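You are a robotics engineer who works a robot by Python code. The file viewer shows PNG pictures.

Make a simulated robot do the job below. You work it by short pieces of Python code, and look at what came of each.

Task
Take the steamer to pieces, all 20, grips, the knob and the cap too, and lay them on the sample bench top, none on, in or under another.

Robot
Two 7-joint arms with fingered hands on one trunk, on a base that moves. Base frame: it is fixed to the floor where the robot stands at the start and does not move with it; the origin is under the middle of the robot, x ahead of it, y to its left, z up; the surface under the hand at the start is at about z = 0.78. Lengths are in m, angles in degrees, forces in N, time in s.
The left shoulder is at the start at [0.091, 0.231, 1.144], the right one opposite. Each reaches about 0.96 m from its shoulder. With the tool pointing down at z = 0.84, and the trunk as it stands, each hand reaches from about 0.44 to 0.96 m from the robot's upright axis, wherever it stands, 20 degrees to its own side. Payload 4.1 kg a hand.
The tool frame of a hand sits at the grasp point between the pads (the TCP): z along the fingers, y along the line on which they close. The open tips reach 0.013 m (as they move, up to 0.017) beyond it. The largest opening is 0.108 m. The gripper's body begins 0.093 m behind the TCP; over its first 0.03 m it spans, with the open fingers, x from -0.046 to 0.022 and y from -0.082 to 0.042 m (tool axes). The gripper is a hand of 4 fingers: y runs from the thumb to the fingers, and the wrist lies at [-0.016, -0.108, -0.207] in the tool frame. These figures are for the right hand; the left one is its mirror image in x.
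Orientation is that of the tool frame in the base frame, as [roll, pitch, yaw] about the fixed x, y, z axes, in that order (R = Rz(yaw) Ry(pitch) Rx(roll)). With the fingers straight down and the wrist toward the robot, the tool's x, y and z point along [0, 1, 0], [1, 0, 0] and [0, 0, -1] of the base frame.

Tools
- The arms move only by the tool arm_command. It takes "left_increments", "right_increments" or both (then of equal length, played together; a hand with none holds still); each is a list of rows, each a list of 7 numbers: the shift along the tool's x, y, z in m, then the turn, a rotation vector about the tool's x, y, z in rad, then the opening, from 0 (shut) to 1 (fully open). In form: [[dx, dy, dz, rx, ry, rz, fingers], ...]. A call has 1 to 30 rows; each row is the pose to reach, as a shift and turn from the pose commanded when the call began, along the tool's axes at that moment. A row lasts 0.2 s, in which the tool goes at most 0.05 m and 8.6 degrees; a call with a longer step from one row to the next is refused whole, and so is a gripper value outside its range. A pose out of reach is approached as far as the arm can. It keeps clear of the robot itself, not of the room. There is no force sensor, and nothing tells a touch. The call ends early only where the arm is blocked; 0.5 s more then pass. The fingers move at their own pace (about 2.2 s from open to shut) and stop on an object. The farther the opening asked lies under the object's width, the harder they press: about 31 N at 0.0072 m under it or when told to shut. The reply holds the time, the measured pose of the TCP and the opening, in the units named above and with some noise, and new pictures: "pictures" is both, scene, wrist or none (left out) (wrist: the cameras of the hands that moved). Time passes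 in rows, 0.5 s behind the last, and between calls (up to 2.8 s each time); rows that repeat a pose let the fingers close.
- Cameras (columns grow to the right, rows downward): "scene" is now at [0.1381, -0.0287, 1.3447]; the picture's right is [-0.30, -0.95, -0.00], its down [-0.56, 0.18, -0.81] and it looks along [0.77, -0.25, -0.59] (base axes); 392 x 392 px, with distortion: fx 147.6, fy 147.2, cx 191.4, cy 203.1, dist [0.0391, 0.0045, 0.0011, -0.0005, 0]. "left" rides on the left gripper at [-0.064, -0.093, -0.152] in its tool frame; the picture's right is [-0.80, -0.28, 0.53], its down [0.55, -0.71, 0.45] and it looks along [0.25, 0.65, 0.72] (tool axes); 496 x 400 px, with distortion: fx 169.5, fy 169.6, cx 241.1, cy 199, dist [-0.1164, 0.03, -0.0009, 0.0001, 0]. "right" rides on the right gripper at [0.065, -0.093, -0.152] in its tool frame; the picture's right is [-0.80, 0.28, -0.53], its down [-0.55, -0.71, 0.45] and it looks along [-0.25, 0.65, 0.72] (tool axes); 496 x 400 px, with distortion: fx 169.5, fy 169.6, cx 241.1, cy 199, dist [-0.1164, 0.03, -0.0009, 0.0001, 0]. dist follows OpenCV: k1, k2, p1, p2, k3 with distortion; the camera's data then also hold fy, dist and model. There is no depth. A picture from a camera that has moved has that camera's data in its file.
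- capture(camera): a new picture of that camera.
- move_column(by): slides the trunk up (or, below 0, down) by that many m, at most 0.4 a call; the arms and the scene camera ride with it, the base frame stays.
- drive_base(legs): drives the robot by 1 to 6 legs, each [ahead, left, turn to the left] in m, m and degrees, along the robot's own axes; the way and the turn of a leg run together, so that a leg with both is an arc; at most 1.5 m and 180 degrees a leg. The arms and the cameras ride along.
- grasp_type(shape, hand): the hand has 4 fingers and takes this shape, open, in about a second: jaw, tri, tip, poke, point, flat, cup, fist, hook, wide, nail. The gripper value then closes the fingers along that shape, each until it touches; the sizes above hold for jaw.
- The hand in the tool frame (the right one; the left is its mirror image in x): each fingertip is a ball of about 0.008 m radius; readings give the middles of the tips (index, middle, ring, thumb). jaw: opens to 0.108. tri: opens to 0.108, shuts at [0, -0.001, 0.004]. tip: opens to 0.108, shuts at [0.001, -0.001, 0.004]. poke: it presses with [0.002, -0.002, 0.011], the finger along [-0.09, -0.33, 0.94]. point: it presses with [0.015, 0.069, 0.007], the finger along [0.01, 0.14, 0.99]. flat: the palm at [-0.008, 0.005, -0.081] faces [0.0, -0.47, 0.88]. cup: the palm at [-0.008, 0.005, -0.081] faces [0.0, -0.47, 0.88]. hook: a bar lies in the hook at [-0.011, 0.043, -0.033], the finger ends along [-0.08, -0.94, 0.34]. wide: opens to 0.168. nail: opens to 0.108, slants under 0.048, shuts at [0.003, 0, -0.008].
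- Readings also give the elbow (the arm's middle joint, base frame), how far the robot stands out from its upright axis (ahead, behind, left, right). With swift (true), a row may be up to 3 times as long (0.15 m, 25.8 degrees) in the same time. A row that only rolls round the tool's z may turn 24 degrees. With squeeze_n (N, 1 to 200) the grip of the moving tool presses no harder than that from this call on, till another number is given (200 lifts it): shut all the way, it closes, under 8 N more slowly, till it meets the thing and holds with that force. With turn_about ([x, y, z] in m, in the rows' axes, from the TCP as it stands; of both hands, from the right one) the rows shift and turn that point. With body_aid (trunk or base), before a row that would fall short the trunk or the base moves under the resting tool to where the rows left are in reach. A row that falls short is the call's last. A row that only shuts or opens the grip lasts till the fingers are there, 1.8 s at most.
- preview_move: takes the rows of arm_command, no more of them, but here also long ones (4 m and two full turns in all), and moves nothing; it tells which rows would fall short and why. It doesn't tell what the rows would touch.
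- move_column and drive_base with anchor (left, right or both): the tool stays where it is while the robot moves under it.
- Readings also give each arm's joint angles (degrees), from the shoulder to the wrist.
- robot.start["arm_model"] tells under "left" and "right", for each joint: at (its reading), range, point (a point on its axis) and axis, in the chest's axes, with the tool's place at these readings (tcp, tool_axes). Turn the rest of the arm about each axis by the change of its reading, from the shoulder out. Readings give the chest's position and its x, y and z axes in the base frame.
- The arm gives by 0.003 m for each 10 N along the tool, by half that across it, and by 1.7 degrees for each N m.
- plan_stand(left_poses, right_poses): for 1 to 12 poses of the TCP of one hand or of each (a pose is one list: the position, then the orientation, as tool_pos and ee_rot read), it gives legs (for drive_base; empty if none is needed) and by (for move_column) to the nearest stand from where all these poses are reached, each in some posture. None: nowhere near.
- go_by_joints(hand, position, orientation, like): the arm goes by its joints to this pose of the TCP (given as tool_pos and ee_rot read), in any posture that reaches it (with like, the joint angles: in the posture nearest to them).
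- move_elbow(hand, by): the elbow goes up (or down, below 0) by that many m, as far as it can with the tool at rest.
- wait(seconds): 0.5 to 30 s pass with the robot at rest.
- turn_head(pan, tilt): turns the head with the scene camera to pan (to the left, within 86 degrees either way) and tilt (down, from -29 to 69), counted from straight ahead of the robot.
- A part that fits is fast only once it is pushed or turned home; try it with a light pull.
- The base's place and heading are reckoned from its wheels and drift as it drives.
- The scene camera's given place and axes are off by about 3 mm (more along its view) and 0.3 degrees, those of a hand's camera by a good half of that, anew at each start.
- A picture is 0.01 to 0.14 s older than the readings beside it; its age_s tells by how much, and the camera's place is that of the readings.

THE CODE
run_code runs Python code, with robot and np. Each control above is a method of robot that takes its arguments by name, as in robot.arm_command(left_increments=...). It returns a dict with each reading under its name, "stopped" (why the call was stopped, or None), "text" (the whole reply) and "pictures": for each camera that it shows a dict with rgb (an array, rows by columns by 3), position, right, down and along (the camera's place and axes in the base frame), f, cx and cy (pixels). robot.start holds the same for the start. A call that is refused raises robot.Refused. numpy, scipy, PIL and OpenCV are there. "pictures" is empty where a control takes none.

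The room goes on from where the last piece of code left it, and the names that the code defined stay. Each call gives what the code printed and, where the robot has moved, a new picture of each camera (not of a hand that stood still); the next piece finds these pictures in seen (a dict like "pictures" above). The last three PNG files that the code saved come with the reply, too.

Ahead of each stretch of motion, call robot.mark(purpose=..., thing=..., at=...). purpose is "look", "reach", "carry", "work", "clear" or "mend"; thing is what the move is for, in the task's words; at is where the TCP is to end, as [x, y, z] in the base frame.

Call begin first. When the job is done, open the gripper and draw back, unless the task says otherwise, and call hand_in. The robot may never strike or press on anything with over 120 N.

Request:
begin()

```text
The code runs in /workdir/runs/start0.
t: 0.0
left_tool_pos: [0.6502, 0.0346, 1.2932]
left_ee_rot: [-179.9, -0.1, 90.0]
left_width: 0.1073
left_shape: jaw
left_fingertips: [[-0.0094, 0.0616, 0.0034], [0.0104, 0.0616, 0.0043], [0.0279, 0.0623, -0.0002], [0.0065, -0.0614, 0.0018]]
left_joint angles: [102.6, 34.3, -40.6, 89.1, 67.7, -115.5, 65.6]
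left_elbow: [0.4501, 0.29, 1.2707]
right_tool_pos: [0.4227, -0.3716, 1.2871]
right_ee_rot: [-179.9, -0.1, 90.0]
right_width: 0.1078
right_shape: jaw
right_fingertips: [[0.0093, 0.0617, 0.0043], [-0.01, 0.063, 0.0038], [-0.0278, 0.0616, 0.0001], [-0.0065, -0.0612, 0.0015]]
right_joint angles: [12.6, 121.1, 27.9, 98.7, -64.2, 86.0, -155.0]
right_elbow: [0.0772, -0.5609, 1.3342]
trunk travel left (down, up): [-0.625, 0.315]
robot x, y, heading: [0.0014, -0.0033, -0.0]
stands out: [0.733, 0.289, 0.366, 0.642]
chest position: [0.0034, -0.0017, 1.1173]
chest axes: [[1.0, 0.0, -0.0034], [0.0, 1.0, 0.0016], [0.0034, -0.0016, 1.0]]
head pan, tilt: [-17.6, 35.6]
at 0 s; pictures: scene, right, left
```

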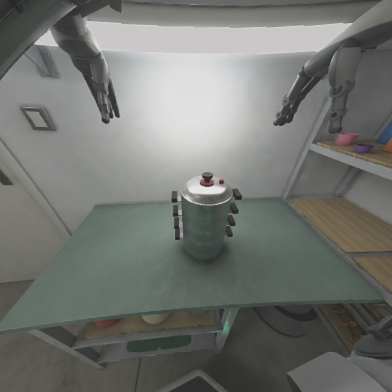

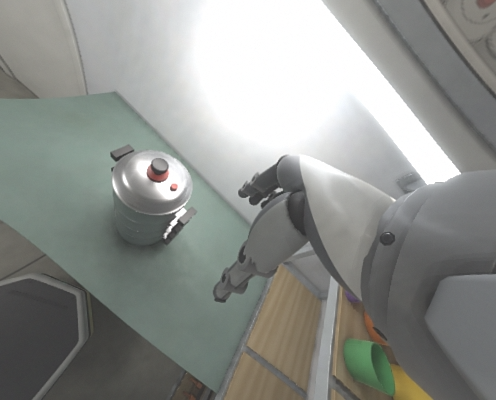

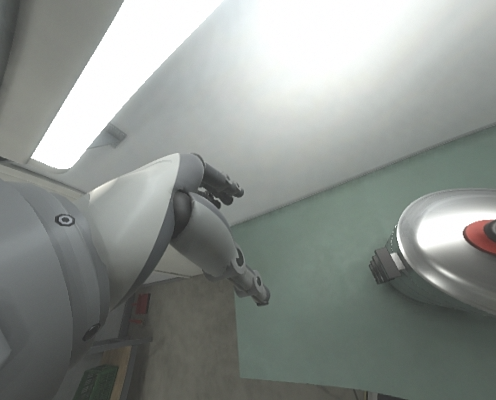

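```python
import numpy as np, cv2, os, json
from PIL import Image
print(os.getcwd())
s=robot.start
for k,v in s.items():
    if k not in('pictures',): print(k, v)
for c,p in s['pictures'].items():
    print(c,{k:v for k,v in p.items() if k!='rgb'})
def zoom(p,box,name,k=6):
    im=Image.fromarray(p['rgb'] if isinstance(p,dict) else p).crop(box)
    im=im.resize((int(im.width*k),int(im.height*k)),Image.BICUBIC); im.save(name)
P0=s['pictures']
zoom(P0['scene'],(150,155,270,275),'a.png',8)
zoom(P0['right'],(90,130,220,260),'b.png',8)
zoom(P0['left'],(346,170,496,330),'c.png',6)
```

```text
/workdir/runs/start0
stopped None
text t: 0.0
left_tool_pos: [0.6502, 0.0346, 1.2932]
left_ee_rot: [-179.9, -0.1, 90.0]
left_width: 0.1073
left_shape: jaw
left_fingertips: [[-0.0094, 0.0616, 0.0034], [0.0104, 0.0616, 0.0043], [0.0279, 0.0623, -0.0002], [0.0065, -0.0614, 0.0018]]
left_joint angles: [102.6, 34.3, -40.6, 89.1, 67.7, -115.5, 65.6]
left_elbow: [0.4501, 0.29, 1.2707]
right_tool_pos: [0.4227, -0.3716, 1.2871]
right_ee_rot: [-179.9, -0.1, 90.0]
right_width: 0.1078
right_shape: jaw
right_fingertips: [[0.0093, 0.0617, 0.0043], [-0.01, 0.063, 0.0038], [-0.0278, 0.0616, 0.0001], [-0.0065, -0.0612, 0.0015]]
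right_joint angles: [12.6, 121.1, 27.9, 98.7, -64.2, 86.0, -155.0]
right_elbow: [0.0772, -0.5609, 1.3342]
trunk travel left (down, up): [-0.625, 0.315]
robot x, y, heading: [0.0014, -0.0033, -0.0]
stands out: [0.733, 0.289, 0.366, 0.642]
chest position: [0.0034, -0.0017, 1.1173]
chest axes: [[1.0, 0.0, -0.0034], [0.0, 1.0, 0.0016], [0.0034, -0.0016, 1.0]]
head pan, tilt: [-17.6, 35.6]
t 0.0
left_tool_pos [0.6502, 0.0346, 1.2932]
left_ee_rot [-179.9, -0.1, 90.0]
left_width 0.1073
left_shape jaw
left_fingertips [[-0.0094, 0.0616, 0.0034], [0.0104, 0.0616, 0.0043], [0.0279, 0.0623, -0.0002], [0.0065, -0.0614, 0.0018]]
left_joint angles [102.6, 34.3, -40.6, 89.1, 67.7, -115.5, 65.6]
left_elbow [0.4501, 0.29, 1.2707]
right_tool_pos [0.4227, -0.3716, 1.2871]
right_ee_rot [-179.9, -0.1, 90.0]
right_width 0.1078
right_shape jaw
right_fingertips [[0.0093, 0.0617, 0.0043], [-0.01, 0.063, 0.0038], [-0.0278, 0.0616, 0.0001], [-0.0065, -0.0612, 0.0015]]
right_joint angles [12.6, 121.1, 27.9, 98.7, -64.2, 86.0, -155.0]
right_elbow [0.0772, -0.5609, 1.3342]
trunk travel left (down, up) [-0.625, 0.315]
robot x, y, heading [0.0014, -0.0033, -0.0]
stands out [0.733, 0.289, 0.366, 0.642]
chest position [0.0034, -0.0017, 1.1173]
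chest axes [[1.0, 0.0, -0.0034], [0.0, 1.0, 0.0016], [0.0034, -0.0016, 1.0]]
head pan, tilt [-17.6, 35.6]
arm_model {'left': {'at': [102.56, 34.34, -40.61, 89.08, 67.72, -115.49, 65.62], 'range': [[-66.0, 170.0], [-23.0, 147.0], [-147.0, 147.0], [2.0, 144.0], [-164.0, 164.0], [-115.0, 115.0], [-172.0, 172.0]], 'point': [[0.0662, 0.1674, 0.0003], [0.0874, 0.2332, 0.0255], [0.1944, 0.2586, 0.0587], [0.4448, 0.2917, 0.1538], [0.4779, 0.2124, 0.2228], [0.533, 0.055, 0.3867], [0.5664, 0.055, 0.3429]], 'axis': [[0.001, -0.9558, -0.294], [-0.2206, -0.287, 0.9322], [-0.9317, -0.2207, -0.2885], [0.3626, -0.5208, -0.7728], [-0.0354, 0.821, -0.5698], [-0.7243, -0.414, -0.5515], [-0.6064, 0.0016, 0.7952]], 'slides': [False, False, False, False, False, False, False], 'tcp': [0.6424, 0.0384, 0.1804], 'tool_axes': [[-0.0001, 1.0, -0.002], [1.0, 0.0001, 0.0057], [0.0057, -0.002, -1.0]]}, 'right': {'at': [12.6, 121.13, 27.92, 98.74, -64.18, 86.03, -155.0], 'range': [[-66.0, 170.0], [-23.0, 147.0], [-147.0, 147.0], [2.0, 144.0], [-164.0, 164.0], [-115.0, 115.0], [-172.0, 172.0]], 'point': [[0.0662, -0.1639, 0.0008], [0.071, -0.2373, 0.0014], [0.0647, -0.3358, 0.0603], [0.0742, -0.5561, 0.2158], [0.1565, -0.5367, 0.2866], [0.3053, -0.3826, 0.3802], [0.3386, -0.3826, 0.3365]], 'axis': [[-0.001, -0.9549, 0.297], [-0.9752, -0.0648, -0.2117], [-0.0543, -0.8569, 0.5125], [-0.6463, 0.4214, 0.6362], [0.7606, 0.4235, 0.4921], [-0.3373, 0.9054, -0.2578], [0.6061, -0.0007, -0.7954]], 'slides': [False, False, False, False, False, False, False], 'tcp': [0.4146, -0.3666, 0.1738], 'tool_axes': [[-0.0012, 1.0, -0.0018], [1.0, 0.0012, 0.0054], [0.0054, -0.0018, -1.0]]}}
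scene {'position': array([ 0.1381, -0.0287,  1.3447]), 'right': array([-3.032e-01, -9.529e-01, -5.000e-04]), 'down': array([-0.558 ,  0.1779, -0.8105]), 'along': array([ 0.7725, -0.2455, -0.5857]), 'f': 147.6, 'cx': 191.4, 'cy': 203.1, 'fy': 147.2, 'dist': array([ 0.0391,  0.0045,  0.0011, -0.0005,  0.    ]), 'model': 'radial', 'age_s': 0.116}
right {'position': array([ 0.332, -0.308,  1.44 ]), 'right': array([ 0.2855, -0.7977,  0.5311]), 'down': array([-0.7061, -0.5498, -0.4463]), 'along': array([ 0.6479, -0.2477, -0.7203]), 'f': 169.5, 'cx': 241.1, 'cy': 199.0, 'fy': 169.6, 'dist': array([-1.164e-01,  3.000e-02, -9.000e-04,  1.000e-04,  0.000e+00]), 'model': 'radial', 'age_s': 0.096}
left {'position': array([ 0.5577, -0.0312,  1.4465]), 'right': array([-0.2842, -0.797 , -0.5328]), 'down': array([-0.7064,  0.5498, -0.4457]), 'along': array([ 0.6482,  0.2498, -0.7193]), 'f': 169.5, 'cx': 241.1, 'cy': 199.0, 'fy': 169.6, 'dist': array([-1.164e-01,  3.000e-02, -9.000e-04,  1.000e-04,  0.000e+00]), 'model': 'radial', 'age_s': 0.102}
at 0 s; pictures: a.png, b.png, c.png
```

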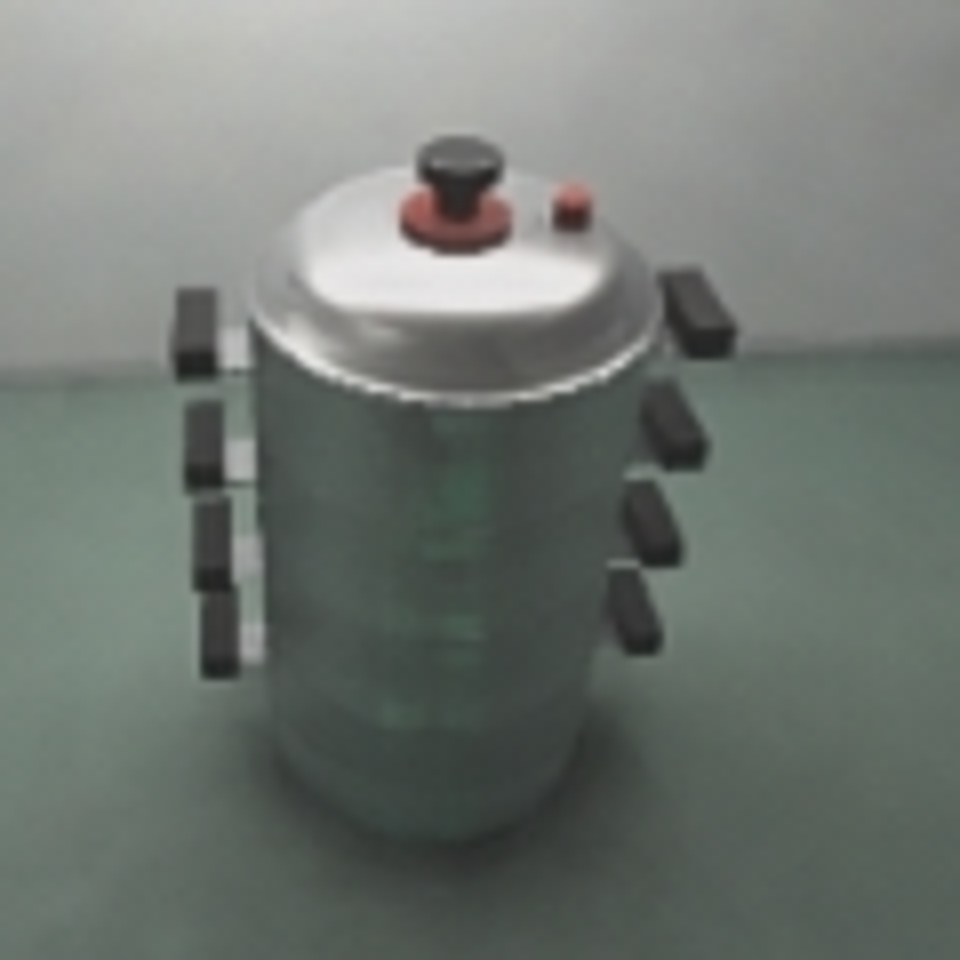

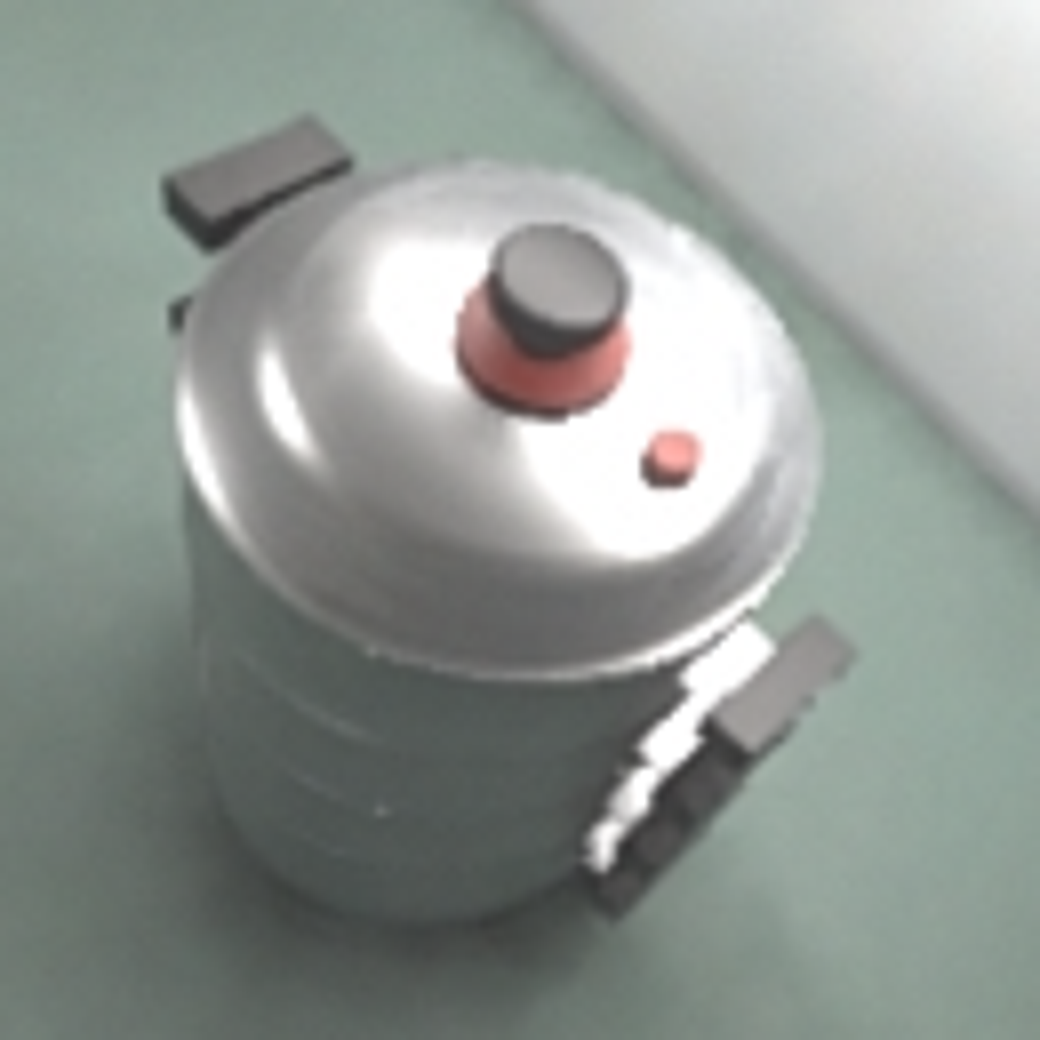

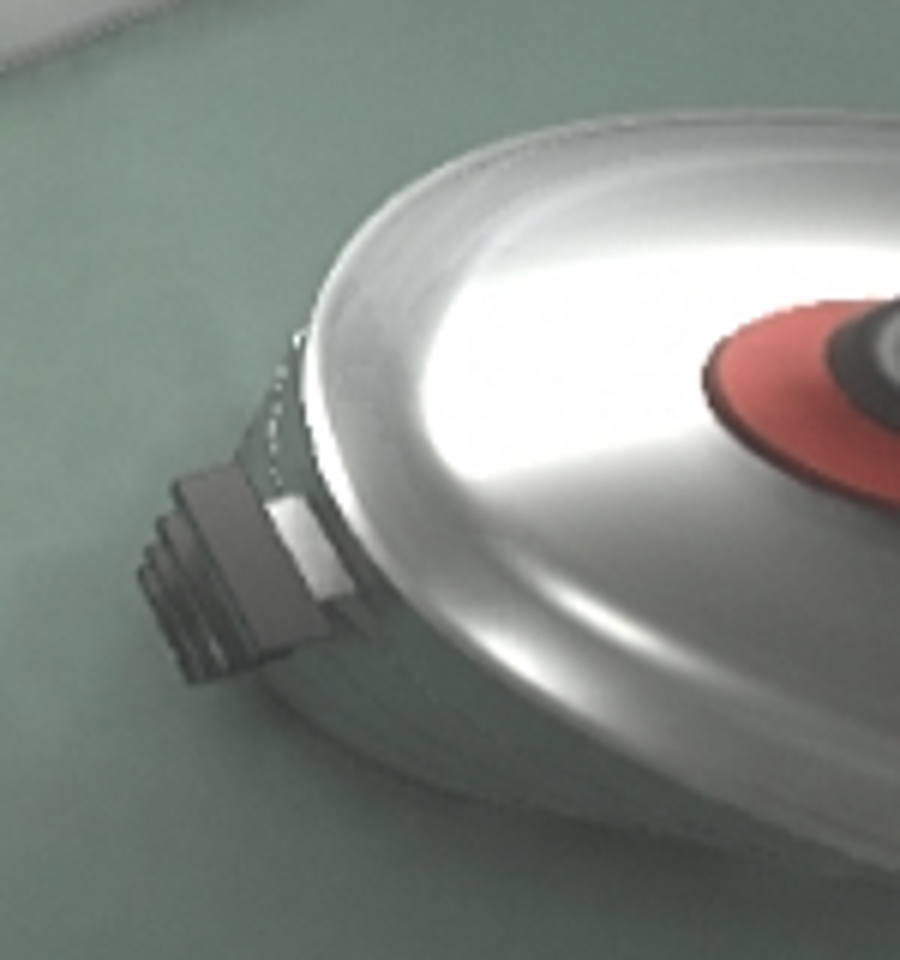

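```python
from scipy.spatial.transform import Rotation as Ro
from scipy.optimize import least_squares
from PIL import ImageDraw
np.set_printoptions(precision=4,suppress=True,linewidth=160)
def K(p): return np.array([[p['f'],0,p['cx']],[0,p.get('fy',p['f']),p['cy']],[0,0,1.]])
def Rc(p):
    M=np.array([p['right'],p['down'],p['along']]).T
    u,_,vt=np.linalg.svd(M); return u@vt
def dis(p,x,y):
    k1,k2,p1,p2,k3=p['dist']; r2=x*x+y*y; f=1+k1*r2+k2*r2*r2+k3*r2**3
    return x*f+2*p1*x*y+p2*(r2+2*x*x), y*f+p1*(r2+2*y*y)+2*p2*x*y
def proj(p,X):
    X=np.asarray(X,float); c=(X-p['position'])@Rc(p)
    x,y=dis(p,c[...,0]/c[...,2],c[...,1]/c[...,2])
    return np.stack([x*p['f']+p['cx'],y*p['fy']+p['cy']],-1)
def ray(p,uv):
    xd=(uv[0]-p['cx'])/p['f']; yd=(uv[1]-p['cy'])/p['fy']
    x,y=xd,yd
    for i in range(200):
        a,b=dis(p,x,y); x+=0.6*(xd-a); y+=0.6*(yd-b)
    d=Rc(p)@np.array([x,y,1.]); return d/np.linalg.norm(d)
def onz(p,uv,z):
    d=ray(p,uv); return p['position']+d*(z-p['position'][2])/d[2]
def tri(obs):
    A=np.zeros((3,3));b=np.zeros(3)
    for p,uv in obs:
        d=ray(p,uv);M=np.eye(3)-np.outer(d,d);A+=M;b+=M@p['position']
    X=np.linalg.solve(A,b)
    return X,[np.round(proj(p,X)-np.array(uv),1) for p,uv in obs]
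def Z(box,k,uv): return (box[0]+uv[0]/k-0.5, box[1]+uv[1]/k-0.5)
S,Rr,Ll=P0['scene'],P0['right'],P0['left']
zs=lambda u,v:Z((150,155),8,(u,v)); zr=lambda u,v:Z((90,130),8,(u,v)); zl=lambda u,v:Z((346,170),6,(u,v))
print('knob top',tri([(S,zs(460,157)),(Rr,zr(560,277))]))
print('cap top',tri([(S,zs(572,197)),(Rr,zr(673,452))]))
print('Lgrip near outer top',tri([(S,zs(173,347)),(Rr,zr(165,180)),(Ll,zl(258,655))]))
print('Lgrip near inner top',tri([(S,zs(215,347)),(Rr,zr(210,222)),(Ll,zl(329,637))]))
print('Lgrip far outer top',tri([(S,zs(180,289)),(Rr,zr(310,115)),(Ll,zl(175,482))]))
print('Lgrip far inner top',tri([(S,zs(216,289)),(Rr,zr(352,157)),(Ll,zl(238,463))]))
print('Rgrip near outer',tri([(S,zs(738,326)),(Rr,zr(750,757))]))
print('Rgrip near inner',tri([(S,zs(697,328)),(Rr,zr(705,713))]))
print('Rgrip far outer',tri([(S,zs(700,270)),(Rr,zr(858,652))]))
print('Rgrip far inner',tri([(S,zs(662,272)),(Rr,zr(818,615))]))
for uv in [(96,204),(284,198),(0,330),(380,302),(180,200)]: print(uv,onz(S,uv,0.78))
print(tri([(S,(96,204)),(Rr,(117,92))]))
zoom(S,(0,0,392,392),'a.png',3)
zoom(Rr,(0,0,496,400),'b.png',2.5)
zoom(Ll,(0,0,496,400),'c.png',2.5)
```

```text
knob top (array([ 0.5575, -0.2168,  1.1343]), [array([0., 0.]), array([-0. , -0.1])])
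cap top (array([ 0.5446, -0.2647,  1.1144]), [array([0.1, 0.1]), array([-0. , -0.2])])
Lgrip near outer top (array([ 0.5605, -0.092 ,  1.0612]), [array([0.6, 0.3]), array([-0.8, -0.6]), array([-0.5, -0.7])])
Lgrip near inner top (array([ 0.5573, -0.1098,  1.0601]), [array([0.6, 0.1]), array([-0.8, -0.4]), array([-0.8, -0.6])])
Lgrip far outer top (array([ 0.6092, -0.1039,  1.0613]), [array([ 0.3, -0. ]), array([-0.1, -0.1]), array([-0.4,  0.2])])
Lgrip far inner top (array([ 0.6059, -0.1214,  1.06  ]), [array([ 0.6, -0. ]), array([-0.2, -0.3]), array([-0.9,  0.2])])
Rgrip near outer (array([ 0.503 , -0.3295,  1.0624]), [array([-0.3, -0.2]), array([0. , 0.4])])
Rgrip near inner (array([ 0.5076, -0.3119,  1.0621]), [array([-0.3, -0.2]), array([0. , 0.5])])
Rgrip far outer (array([ 0.5524, -0.3411,  1.0616]), [array([-0.3, -0.2]), array([0. , 0.5])])
Rgrip far inner (array([ 0.557 , -0.3241,  1.0607]), [array([-0.1, -0.1]), array([0. , 0.3])])
(96, 204) [1.059  0.3167 0.78  ]
(284, 198) [ 0.7497 -0.8797  0.78  ]
(0, 330) [0.4592 0.4424 0.78  ]
(380, 302) [ 0.1743 -0.683   0.78  ]
(180, 200) [ 0.9402 -0.2032  0.78  ]
(array([1.0559, 0.3134, 0.7766]), [array([0.7, 0.6]), array([-0.2, -1.2])])
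at 0 s; pictures: a.png, b.png, c.png
```

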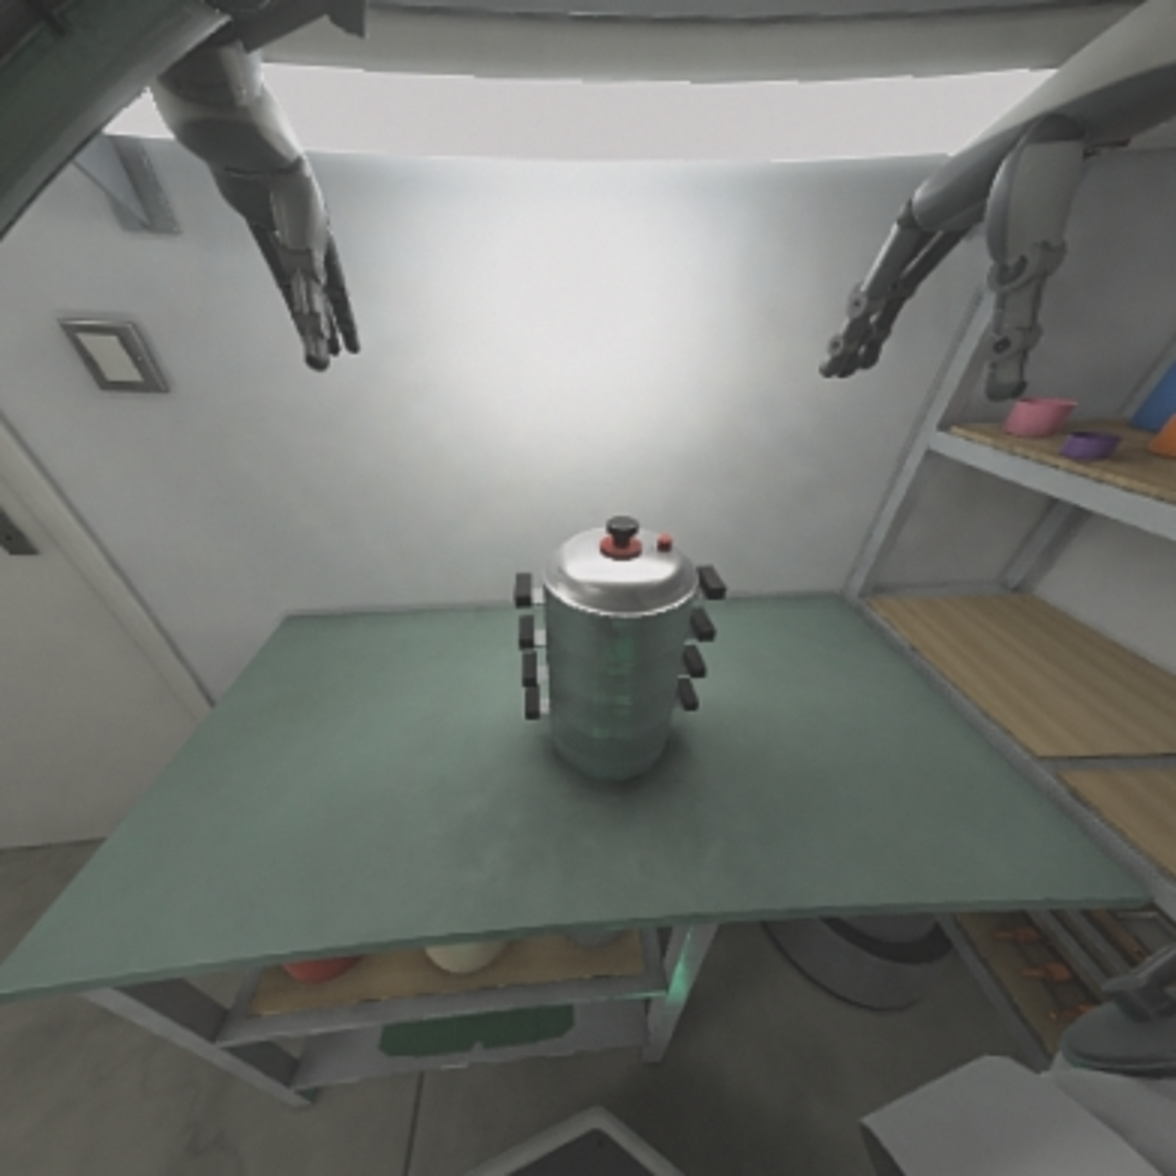

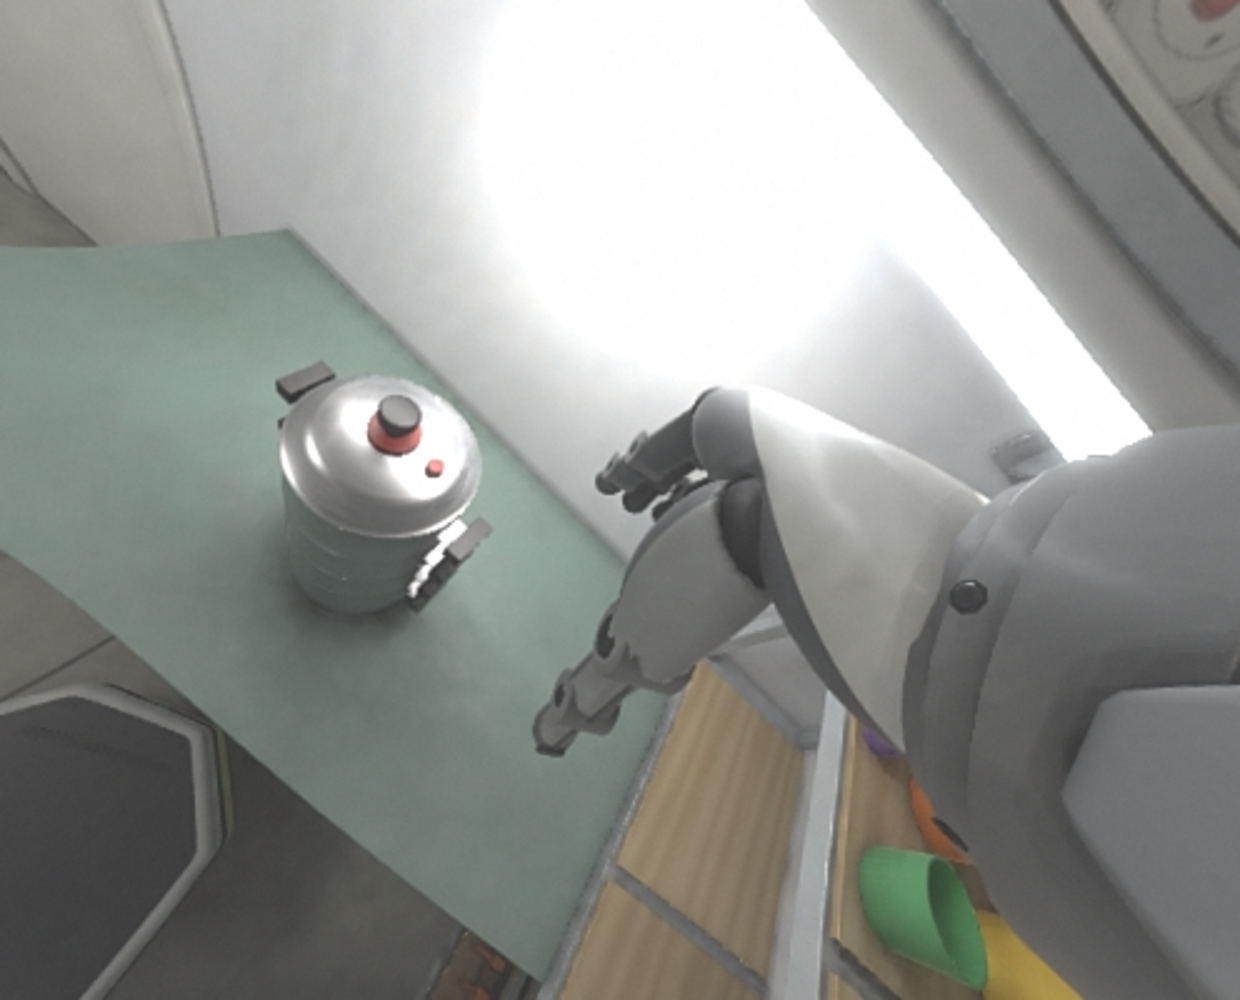

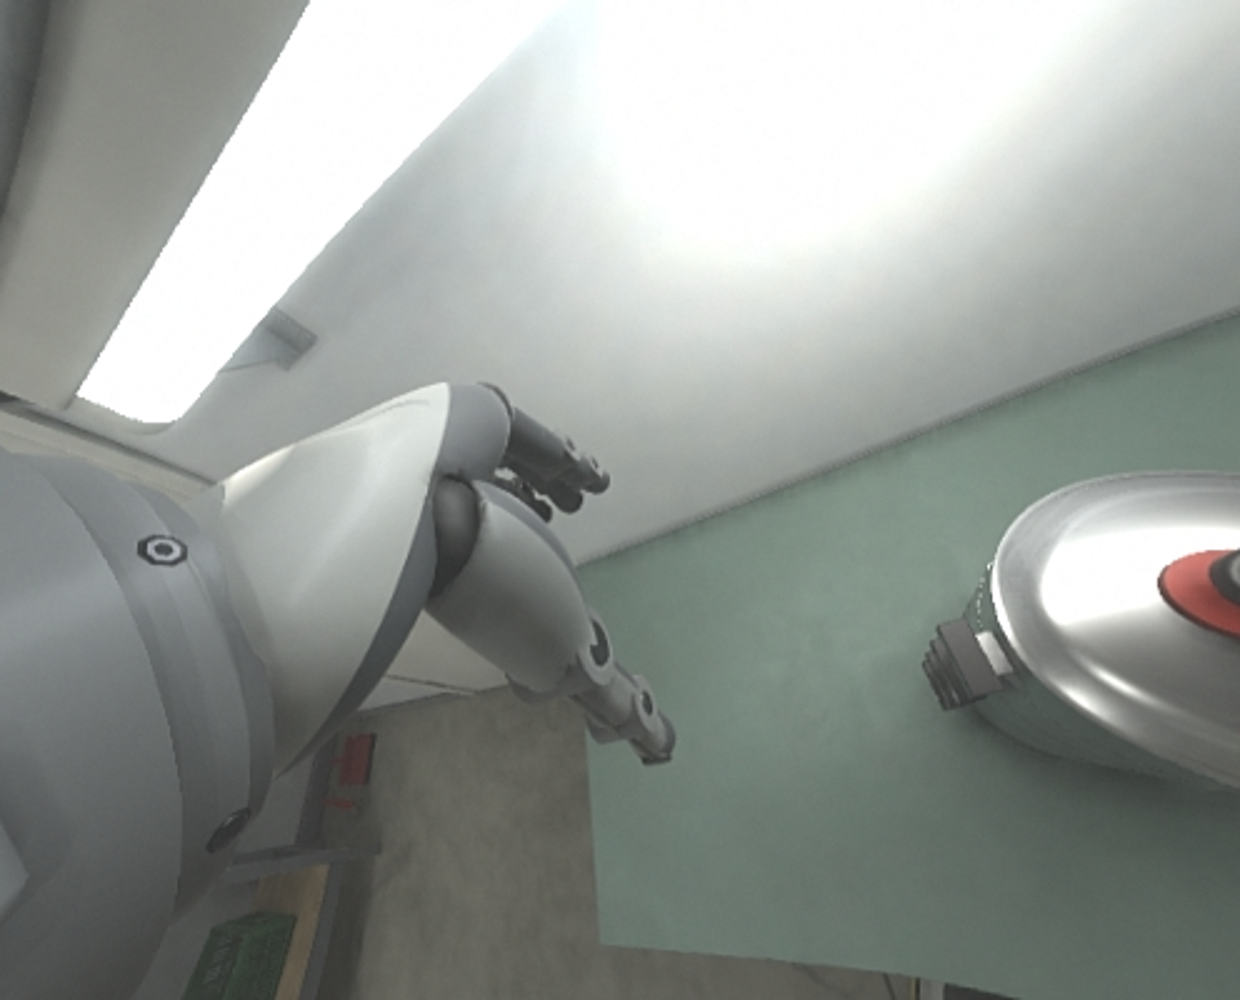

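```python
def cap(cam,n=6):
    ps=[robot.capture(camera=cam)['pictures'][cam] for i in range(n)]
    p=dict(ps[-1]); p['rgbf']=np.mean([q['rgb'].astype(float) for q in ps],0); p['rgb']=np.clip(p['rgbf']+.5,0,255).astype(np.uint8)
    for k in('position','right','down','along'): p[k]=np.mean([q[k] for q in ps],0)
    return p
r=robot.capture(camera='scene'); print(r['text'])
S=cap('scene');Rr=cap('right');Ll=cap('left')
def zoomg(p,box,name,k=6,g=1.0,pts=None,lines=None,lo=0,hi=255):
    a=np.clip((p['rgb'].astype(float)-lo)/(hi-lo),0,1)**g*255
    im=Image.fromarray(a.astype(np.uint8)).crop(box); im=im.resize((int(im.width*k),int(im.height*k)),Image.BICUBIC)
    d=ImageDraw.Draw(im)
    f=lambda uv:((uv[0]+.5-box[0])*k,(uv[1]+.5-box[1])*k)
    if pts is not None:
        for X in pts:
            x,y=f(proj(p,X)); d.ellipse((x-2,y-2,x+2,y+2),fill=(255,0,0))
    if lines is not None:
        for L in lines:
            d.line([f(q) for q in proj(p,np.array(L))],fill=(255,255,0),width=1)
    im.save(name); return im
zoomg(S,(165,165,250,270),'a.png',11,0.8,lo=20,hi=200)
zoomg(Rr,(100,135,205,255),'b.png',9,0.8,lo=20,hi=255)
zoomg(Ll,(360,225,430,300),'c.png',13,0.8,lo=20,hi=255)
print('farleft',tri([(S,Z((0,0),3,(288,616))),(Rr,Z((0,0),2.5,(287,230)))]))
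print('nearright',tri([(S,Z((0,0),3,(1152,898))),(Rr,Z((0,0),2.5,(543,982)))]))
print('nearleft',onz(Ll,Z((0,0),2.5,(601,944)),0.78),'farright',onz(S,Z((0,0),3,(840,594)),0.78))
print(S['position'],P0['scene']['position'],Rr['position'])
```

```text
taken
farleft (array([1.0361, 0.3113, 0.785 ]), [array([0.5, 0.4]), array([-0.2, -0.8])])
nearright (array([ 0.1808, -0.7077,  0.7754]), [array([-2. , -0.7]), array([0.2, 1.7])])
nearleft [0.4609 0.4543 0.78  ] farright [ 0.7636 -0.8562  0.78  ]
[ 0.1381 -0.0287  1.3447] [ 0.1381 -0.0287  1.3447] [ 0.332 -0.308  1.44 ]
at 0 s; pictures: a.png, b.png, c.png
```

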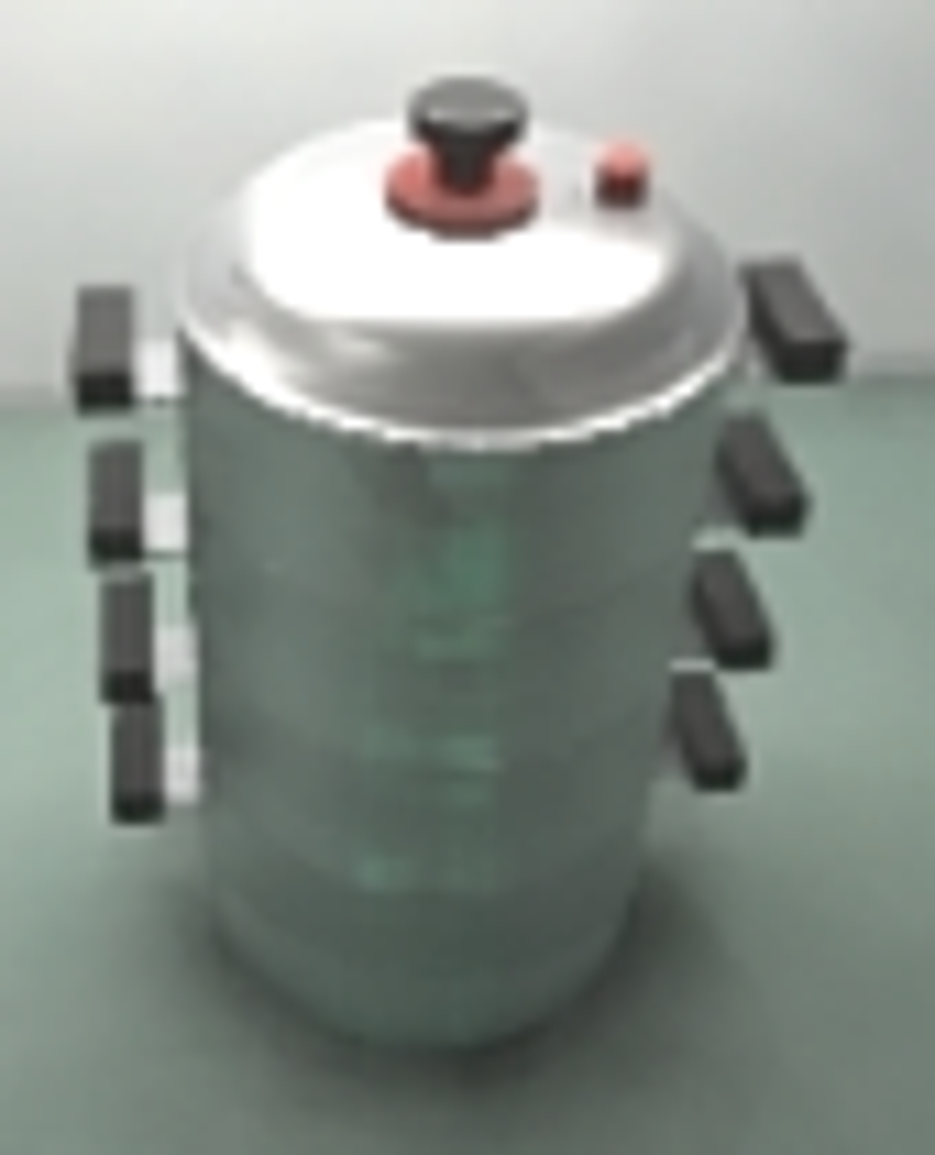

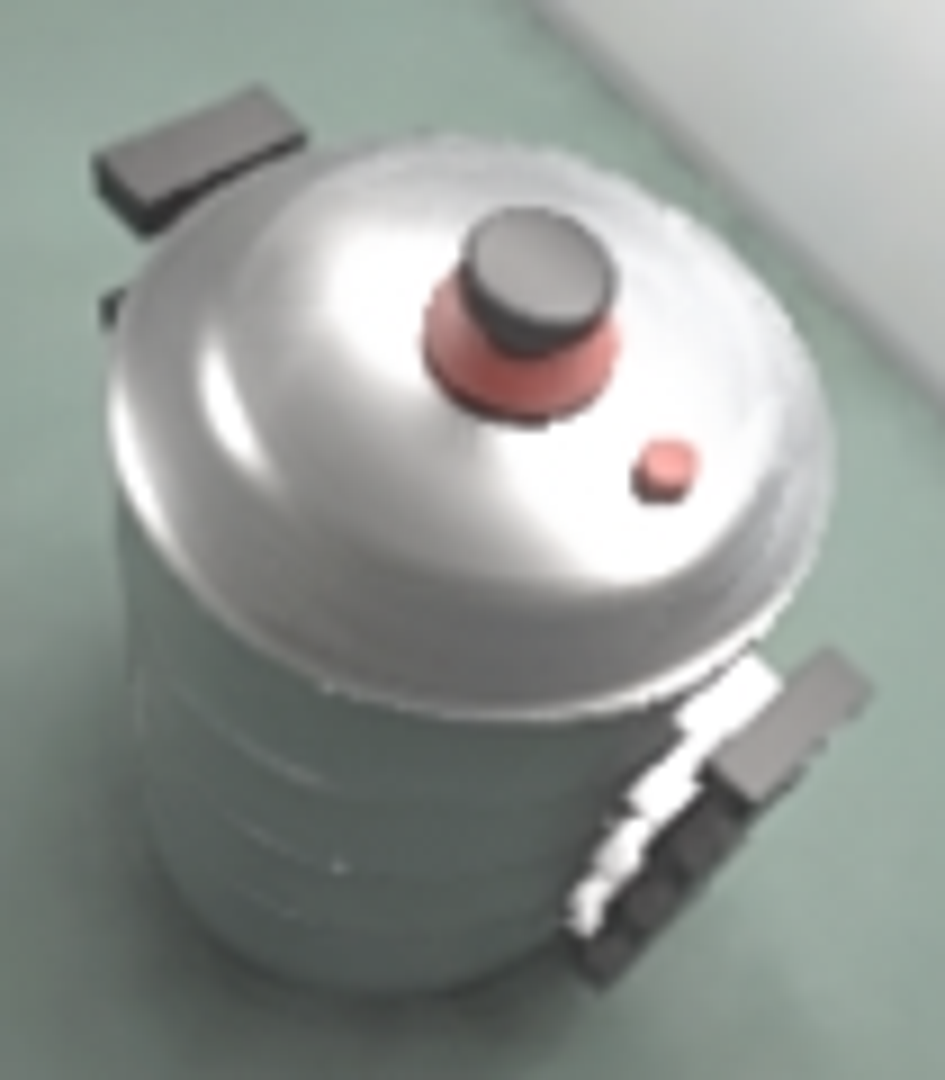

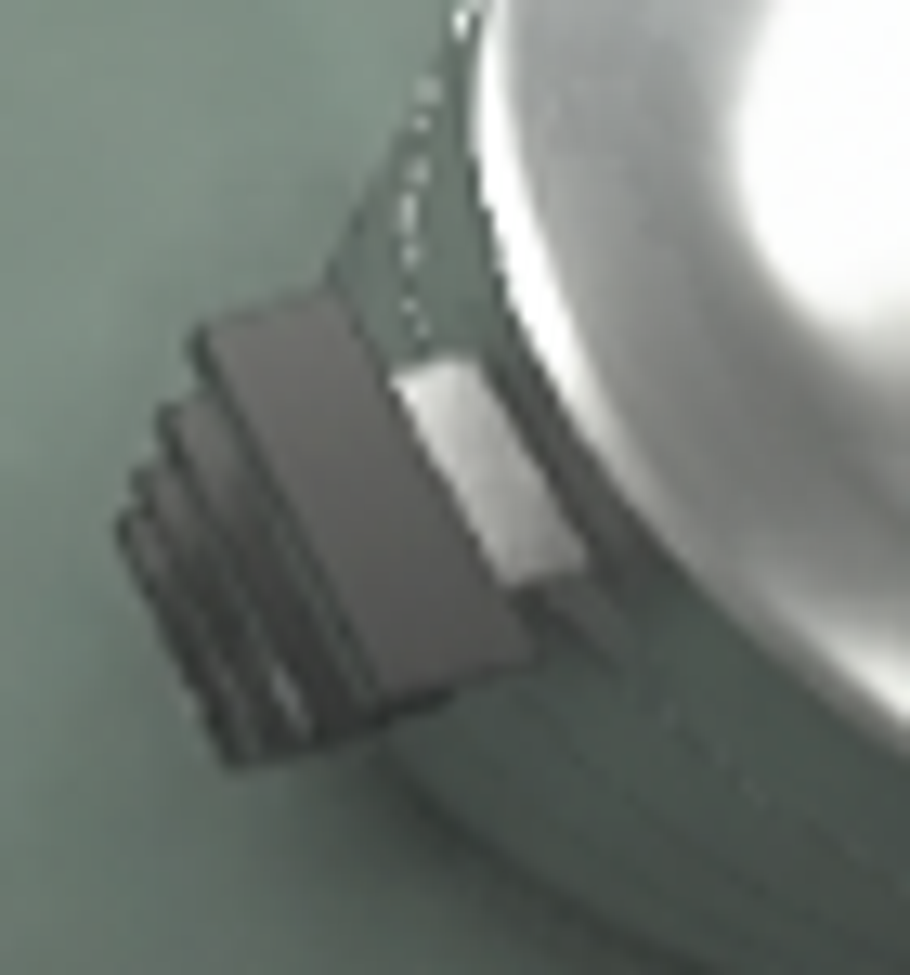

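```python
def circ(c,r,z,n=90):
    a=np.linspace(0,2*np.pi,n+1); return np.stack([c[0]+r*np.cos(a),c[1]+r*np.sin(a),np.full(n+1,z)],1)
def fitcirc(obs,x0,fix=None):
    # obs: list of (p,uv); x=[cx,cy,r,z]
    fix=fix or {}
    rs=[(p['position'],ray(p,uv)) for p,uv in obs]
    free=[i for i in range(4) if i not in fix]
    def full(v):
        x=np.array(x0,float); x[free]=v
        for i in fix:x[i]=fix[i]
        return x
    def f(v):
        x=full(v);o=[]
        for P,d in rs:
            X=P+d*(x[3]-P[2])/d[2]; o.append(np.hypot(X[0]-x[0],X[1]-x[1])-x[2])
        return o
    r=least_squares(f,np.array(x0,float)[free]); return full(r.x),np.round(np.array(r.fun)*1000,1)
zs=lambda u,v:Z((165,165),11,(u,v)); zr=lambda u,v:Z((100,135),9,(u,v)); zl=lambda u,v:Z((346,170),6,(u,v))
obs=[(S,zs(*q)) for q in[(180,315),(250,390),(350,432),(480,447),(620,422),(720,355),(748,290)]]+[(Rr,zr(*q)) for q in[(108,420),(150,545),(240,645),(380,702),(520,720),(700,680),(800,575),(833,440),(790,300),(660,195),(450,133),(300,160),(160,270)]]+[(Ll,zl(*q)) for q in[(303,380),(330,270),(450,160),(700,108),(340,520),(450,640),(600,745),(800,840)]]
print('lid',fitcirc(obs,[.557,-.217,.09,1.08]))
obs=[(S,zs(*q)) for q in[(225,950),(300,1015),(430,1043),(550,1012),(625,930)]]+[(Rr,zr(*q)) for q in[(160,860),(240,950),(380,990),(500,968)]]+[(Ll,zl(*q)) for q in[(270,695),(350,755),(480,800),(650,832)]]
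print('base',fitcirc(obs,[.557,-.217,.09,.78]), fitcirc(obs,[.557,-.217,.09,.78],{3:.78}))
obs=[(S,zs(*q)) for q in[(386,187),(540,187),(462,222),(410,210),(515,210)]]+[(Rr,zr(*q)) for q in[(424,330),(460,385),(530,408),(595,385),(620,340),(440,285)]]+[(Ll,zl(*q)) for q in[(712,365),(760,315),(830,300),(750,430),(850,485)]]
print('disc top',fitcirc(obs,[.557,-.217,.025,1.11]))
obs=[(S,zs(*q)) for q in[(408,100),(528,100),(468,75),(468,122)]]+[(Rr,zr(*q)) for q in[(463,265),(540,205),(616,272),(545,330)]]
print('knob top',fitcirc(obs,[.557,-.217,.025,1.13]))
C0=np.array([.5565,-.2168]); psi=np.radians(-13.5)
U=np.array([np.cos(psi),np.sin(psi),0]); V=np.array([-np.sin(psi),np.cos(psi),0]); W=np.array([0,0,1.])
def B(u,v,z): return np.array([C0[0],C0[1],0])+u*U+v*V+z*W
def toB(X): d=np.array(X)-B(0,0,0); return np.array([d@U,d@V,d[2]])
def onplane(p,uv,P,n):
    d=ray(p,uv); return p['position']+d*((P-p['position'])@n)/(d@n)
for q in [(75,368),(132,368),(80,411),(132,411),(90,522),(93,562),(102,662),(105,702),(110,788),(114,824),(847,340),(840,380),(808,492),(802,530),(773,630),(768,667),(745,752),(740,790)]:
    print(q,toB(onplane(S,zs(*q),B(-.025,0,0),U)))
for q in [(468,235),(468,222),(468,195)]: print(q,[toB(onplane(S,zs(*q),B(u,0,0),U)) for u in(-.025,-.009)])
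for q in [(620,208),(620,175),(595,185),(648,180)]: print('cap',q,[toB(onplane(S,zs(*q),B(u,0,0),U)) for u in(-.008,0)])
for X in [(1.0361,.3113,.78),(.1808,-.7077,.78),(.4609,.4543,.78),(.7636,-.8562,.78),(0,0,0)]: print(toB(X))
```

```text
lid (array([ 0.5587, -0.2178,  0.0905,  1.0725]), array([ 1.6,  1.6,  2.4,  1.7, -0.9, -2.1,  2.7, -0.3,  0.4,  1.4, -1.3, -1.9, -0.5, -2.3, -0.7,  3.9,  1.1,  1.1, -1.3, -3.1, -2.3, -2.1, -0.5,  1.4, -0.8,
       -1.4,  0.4,  1.7]))
base (array([ 0.5575, -0.2145,  0.0897,  0.7892]), array([ 2.7,  2.1,  0.2,  0.7,  2.4, -2.3, -3.2, -3.4, -0.6, -1.9, -1.2, -1.7,  6.2])) (array([ 0.5586, -0.2151,  0.0886,  0.78  ]), array([ 1.6, -0.8, -3.4, -1.6,  3.1, -0.5, -2.8, -3.7, -0.9, -1.3,  0.1,  0.5,  9.6]))
disc top (array([ 0.5578, -0.2172,  0.0226,  1.1071]), array([ 1.7,  1.4,  1.1,  1.2, -1. ,  0.2, -0.1, -0.8, -1.2,  0.9, -0.4, -1.1, -0.4,  0.6, -1.4, -0.7]))
knob top (array([ 0.556 , -0.2169,  0.0175,  1.1374]), array([ 1.5, -0.3, -0.2, -1. , -0.6, -0.6, -0.2,  1.4]))
(75, 368) [-0.025   0.1237  1.0618]
(132, 368) [-0.025   0.106   1.0609]
(80, 411) [-0.025   0.1234  1.0453]
(132, 411) [-0.025   0.107   1.0444]
(90, 522) [-0.025   0.1236  0.9996]
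(93, 562) [-0.025   0.1239  0.982 ]
(102, 662) [-0.025   0.1241  0.9349]
(105, 702) [-0.025   0.1244  0.9148]
(110, 788) [-0.025   0.1256  0.8687]
(114, 824) [-0.025   0.1254  0.8482]
(847, 340) [-0.025  -0.1227  1.0605]
(840, 380) [-0.025  -0.1236  1.0449]
(808, 492) [-0.025  -0.1217  0.9984]
(802, 530) [-0.025  -0.1227  0.9815]
(773, 630) [-0.025  -0.1206  0.9341]
(768, 667) [-0.025  -0.1219  0.9152]
(745, 752) [-0.025  -0.1206  0.8696]
(740, 790) [-0.025  -0.1221  0.8477]
(468, 235) [array([-0.025 ,  0.0024,  1.1042]), array([-0.009 , -0.0007,  1.0952])]
(468, 222) [array([-0.025 ,  0.0027,  1.1087]), array([-0.009 , -0.0004,  1.0998])]
(468, 195) [array([-0.025 ,  0.0033,  1.1178]), array([-0.009 ,  0.0002,  1.1093])]
cap (620, 208) [array([-0.008 , -0.0482,  1.1023]), array([ 0.    , -0.0506,  1.0979])]
cap (620, 175) [array([-0.008 , -0.0469,  1.1138]), array([ 0.    , -0.0492,  1.1096])]
cap (595, 185) [array([-0.008 , -0.0394,  1.1106]), array([ 0.    , -0.0417,  1.1064])]
cap (648, 180) [array([-0.008 , -0.0558,  1.1117]), array([-0.    , -0.0584,  1.1075])]
[0.3431 0.6255 0.78  ]
[-0.2507 -0.565   0.78  ]
[-0.2496  0.6302  0.78  ]
[ 0.3506 -0.5734  0.78  ]
[-0.5917  0.0809  0.    ]
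at 0 s; pictures: none, as the robot has not moved
```

```python
from scipy.spatial.transform import Slerp
from scipy.interpolate import PchipInterpolator
def Rz(d): return Ro.from_euler('z',d,degrees=True).as_matrix()
def Rax(a,d): a=np.array(a,float); return Ro.from_rotvec(a/np.linalg.norm(a)*np.radians(d)).as_matrix()
def e2R(e): return Ro.from_euler('xyz',e,degrees=True).as_matrix()
def R2e(R): return Ro.from_matrix(R).as_euler('xyz',degrees=True)
def ang(R1,R2): return np.degrees(Ro.from_matrix(R1.T@R2).magnitude())
RD=np.array([V,U,-W]).T   # fingers down, wrist to the robot, square with the bench
def ori(yaw=0,side=0,back=0):
    # yaw ccw from bench normal; side>0: wrist leans to the left; back>0: wrist leans back to the thumb side
    return Rz(yaw)@Rax(U,-side)@Rax(V,-back)@RD
last=dict(robot.start)
def meas(h,r=None):
    r=r or last; return np.array(r[h+'_tool_pos']),e2R(r[h+'_ee_rot'])
cmd={h:meas(h) for h in('left','right')}
gr={'left':1.0,'right':1.0}
AM=robot.start['arm_model']
def fk(h,q,chest=None):
    m=AM[h]; T=np.eye(4); pts=[]
    for i in range(7):
        R=Rax(m['axis'][i],q[i]-m['at'][i]); P=np.array(m['point'][i]); pts.append(T[:3,:3]@P+T[:3,3])
        A=np.eye(4);A[:3,:3]=R;A[:3,3]=P-R@P; T=T@A
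    p=T[:3,:3]@np.array(m['tcp'])+T[:3,3]; R=T[:3,:3]@np.array(m['tool_axes']).T
    cp=np.array(last['chest position']) if chest is None else chest; cR=np.array(last['chest axes']).T
    return cR@p+cp,cR@R,np.array(pts)@cR.T+cp
def ik(h,p,R,q0,chest=None,w=2e-4):
    rg=np.array(AM[h]['range']); q0=np.clip(q0,rg[:,0]+1,rg[:,1]-1)
    def f(q):
        a,b,_=fk(h,q,chest); return np.r_[(a-p)*10,Ro.from_matrix(b@R.T).as_rotvec()*2,(q-q0)*w]
    r=least_squares(f,q0,bounds=(rg[:,0],rg[:,1])); return r.x,np.linalg.norm(r.fun[:6])
def plan(p0,R0,g0,wps,v=0.04,w=7.0,n=None,blend=0.05,ease=True):
    # wps: list of (p,R,g); None keeps. returns list of (p,R,g), one per 0.2 s row
    P=[np.array(p0,float)];Rs=[R0];G=[g0]
    for p,R,g in wps:
        P.append(P[-1] if p is None else np.array(p,float));Rs.append(Rs[-1] if R is None else R);G.append(G[-1] if g is None else g)
    c=[max(np.linalg.norm(P[i+1]-P[i])/v,ang(Rs[i],Rs[i+1])/w,1e-3) for i in range(len(wps))]
    T=np.r_[0,np.cumsum(c)]; tot=T[-1]
    sl=Slerp(T,Ro.from_matrix(np.array(Rs))); P=np.array(P)
    def pos(t):
        x=np.array([np.interp(t,T,P[:,k]) for k in range(3)])
        for i in range(1,len(T)-1):
            d0=P[i]-P[i-1];d1=P[i+1]-P[i];l0=np.linalg.norm(d0);l1=np.linalg.norm(d1)
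            if min(l0,l1)<1e-6: continue
            b=min(blend,l0*.5,l1*.5); ta=T[i]-c[i-1]*b/l0; tb=T[i]+c[i]*b/l1
            if ta<t<tb:
                s=(t-ta)/(tb-ta); x=(1-s)**2*(P[i]-d0*b/l0)+2*s*(1-s)*P[i]+s*s*(P[i]+d1*b/l1)
        return x
    if n is None: n=max(1,int(np.ceil(tot+(1.5 if ease and tot>1.0 else 0))))
    wt=np.ones(n)
    if ease and n>=3:
        wt[0]=.5;wt[-1]=.35
        if n>=5: wt[1]=.9;wt[-2]=.75
    ts=np.cumsum(wt)/wt.sum()*tot
    return [(pos(min(t,tot)),sl(min(t,tot)).as_matrix(),float(np.interp(t,T,G))) for t in ts]
def path(h,wps,**k): return plan(*cmd[h],gr[h],wps,**k)
def more(tr,wps,**k): return tr+plan(*tr[-1],wps,**k)
def rows(h,tr):
    p0,R0=cmd[h]
    return [[float(x) for x in np.r_[R0.T@(p-p0),Ro.from_matrix(R0.T@R).as_rotvec(),np.clip(g,0,1)]] for p,R,g in tr]
def pad(L,R):
    if L and R:
        n=max(len(L),len(R)); L=L+[L[-1]]*(n-len(L)); R=R+[R[-1]]*(n-len(R))
    return L,R
def status(hs=('left','right')):
    for h in hs:
        p,R=meas(h); print(h,'B',toB(p),'err mm',np.round(np.array([(p-cmd[h][0])@a for a in(U,V,W)])*1000,1),'rot',np.round(np.degrees(Ro.from_matrix(R@cmd[h][1].T).as_rotvec()),1),'w',last[h+'_width'],'q',last[h+'_joint angles'],'elb',toB(last[h+'_elbow']))
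def go(L=None,R=None,quiet=False,**kw):
    global last
    L,R=pad(L,R); n=len(L or R); i=0
    while i<n:
        m=n-i if n-i<=30 else min(30,(n-i+1)//2 if n-i<=60 else 30)
        a={}
        if L:a['left_increments']=rows('left',L[i:i+m])
        if R:a['right_increments']=rows('right',R[i:i+m])
        r=robot.arm_command(**a,**kw); last=r
        for h,tr in(('left',L),('right',R)):
            if tr: cmd[h]=(tr[i+m-1][0].copy(),tr[i+m-1][1].copy()); gr[h]=tr[i+m-1][2]
        if r['stopped']:
            print('STOPPED',r['text']); raise RuntimeError('stopped')
        i+=m
    if not quiet: print('t',r['t']); status([h for h,tr in(('left',L),('right',R)) if tr])
    return r
def prev(L=None,R=None):
    L,R=pad(L,R); a={}
    def sub(tr): 
        if len(tr)<=30: return tr
        return [tr[i] for i in np.round(np.linspace(0,len(tr)-1,30)).astype(int)]
    if L:a['left_increments']=rows('left',sub(L))
    if R:a['right_increments']=rows('right',sub(R))
    r=robot.preview_move(**a); print(r['text']); return r
for h in cmd: print(fk(h,last[h+'_joint angles'])[0],cmd[h][0])
for yaw in(-60,-30,0,30):
    q,e=ik('left',B(0,0,1.128),ori(yaw),last['left_joint angles']); print(yaw,q.round(0),round(e,3),toB(fk('left',q)[2][3]))
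tr=path('left',[(B(0,0,1.2),ori(-20),.7),(B(0,0,1.128),None,None)]); print(len(tr)); r=prev(tr); print(r.keys())
print(tri([(S,Z((0,0),3,(178,232))),(Ll,Z((0,0),2.5,(316,340)))]))
```

```text
[0.6461 0.0359 1.2959] [0.6502 0.0346 1.2932]
[ 0.4189 -0.3688  1.2892] [ 0.4227 -0.3716  1.2871]
-60 [ 90.  12. -41.  90.  76. -87.  18.] 0.0 [-0.1742  0.3571  1.1477]
-30 [ 94.  13. -49.  96.  64. -92.  52.] 0.0 [-0.175   0.3553  1.1691]
0 [  99.    9.  -53.   94.   59. -106.   81.] 0.0 [-0.1761  0.3196  1.1897]
30 [ 108.    6.  -61.   85.   67. -115.  109.] 0.0 [-0.1881  0.2779  1.2374]
11
every row is in reach
left fingertips at the last pose, as now bent (base frame): [[0.602, -0.257, 1.126], [0.613, -0.241, 1.126], [0.623, -0.227, 1.13], [0.509, -0.176, 1.128]]
dict_keys(['stopped', 'text', 'every row is in reach', 'left fingertips at the last pose, as now bent (base frame)', 'pictures'])
(array([1.0207, 0.2183, 1.3855]), [array([0.7, 0.6]), array([-0.9, -0. ])])
at 0 s; pictures: scene
```

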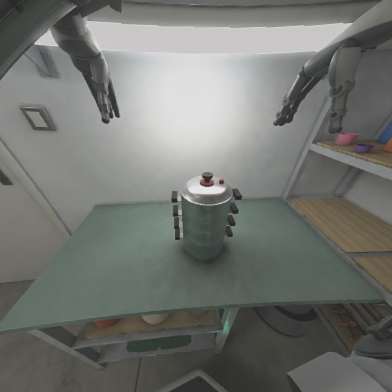

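```python
def shape(h,s):
    global last
    last=robot.grasp_type(shape=s,hand=h); gr[h]=1.0; print(s,last[h+'_width'],last[h+'_fingertips'])
def mark(p,t,at): robot.mark(purpose=p,thing=t,at=[round(float(x),4) for x in at])
mark('reach','the knob',B(0,0,1.128))
shape('left','tri')
go(L=path('left',[(B(0,0.02,1.23),ori(-25),.8),(B(0,0,1.17),ori(-30),.6)]))
print(last['left_fingertips'])
```

```text
tri 0.1054 [[-0.0104, 0.0608, 0.0046], [0.0104, 0.0616, 0.0043], [0.0275, -0.0079, -0.057], [0.0065, -0.0614, 0.0018]]
t 4.1
left B [ 0.0007 -0.      1.1728] err mm [ 0.7 -0.   2.8] rot [-0.1  0.1 -0.1] w 0.0668 q [105.7, 20.6, -56.5, 94.1, 77.2, -83.0, 54.5] elb [-0.1914  0.3732  1.2608]
[[-0.0095, 0.0394, 0.0042], [0.0109, 0.0397, 0.0035], [0.0268, -0.0065, -0.0604], [0.0039, -0.0419, 0.0031]]
at 4 s; pictures: scene, left
```

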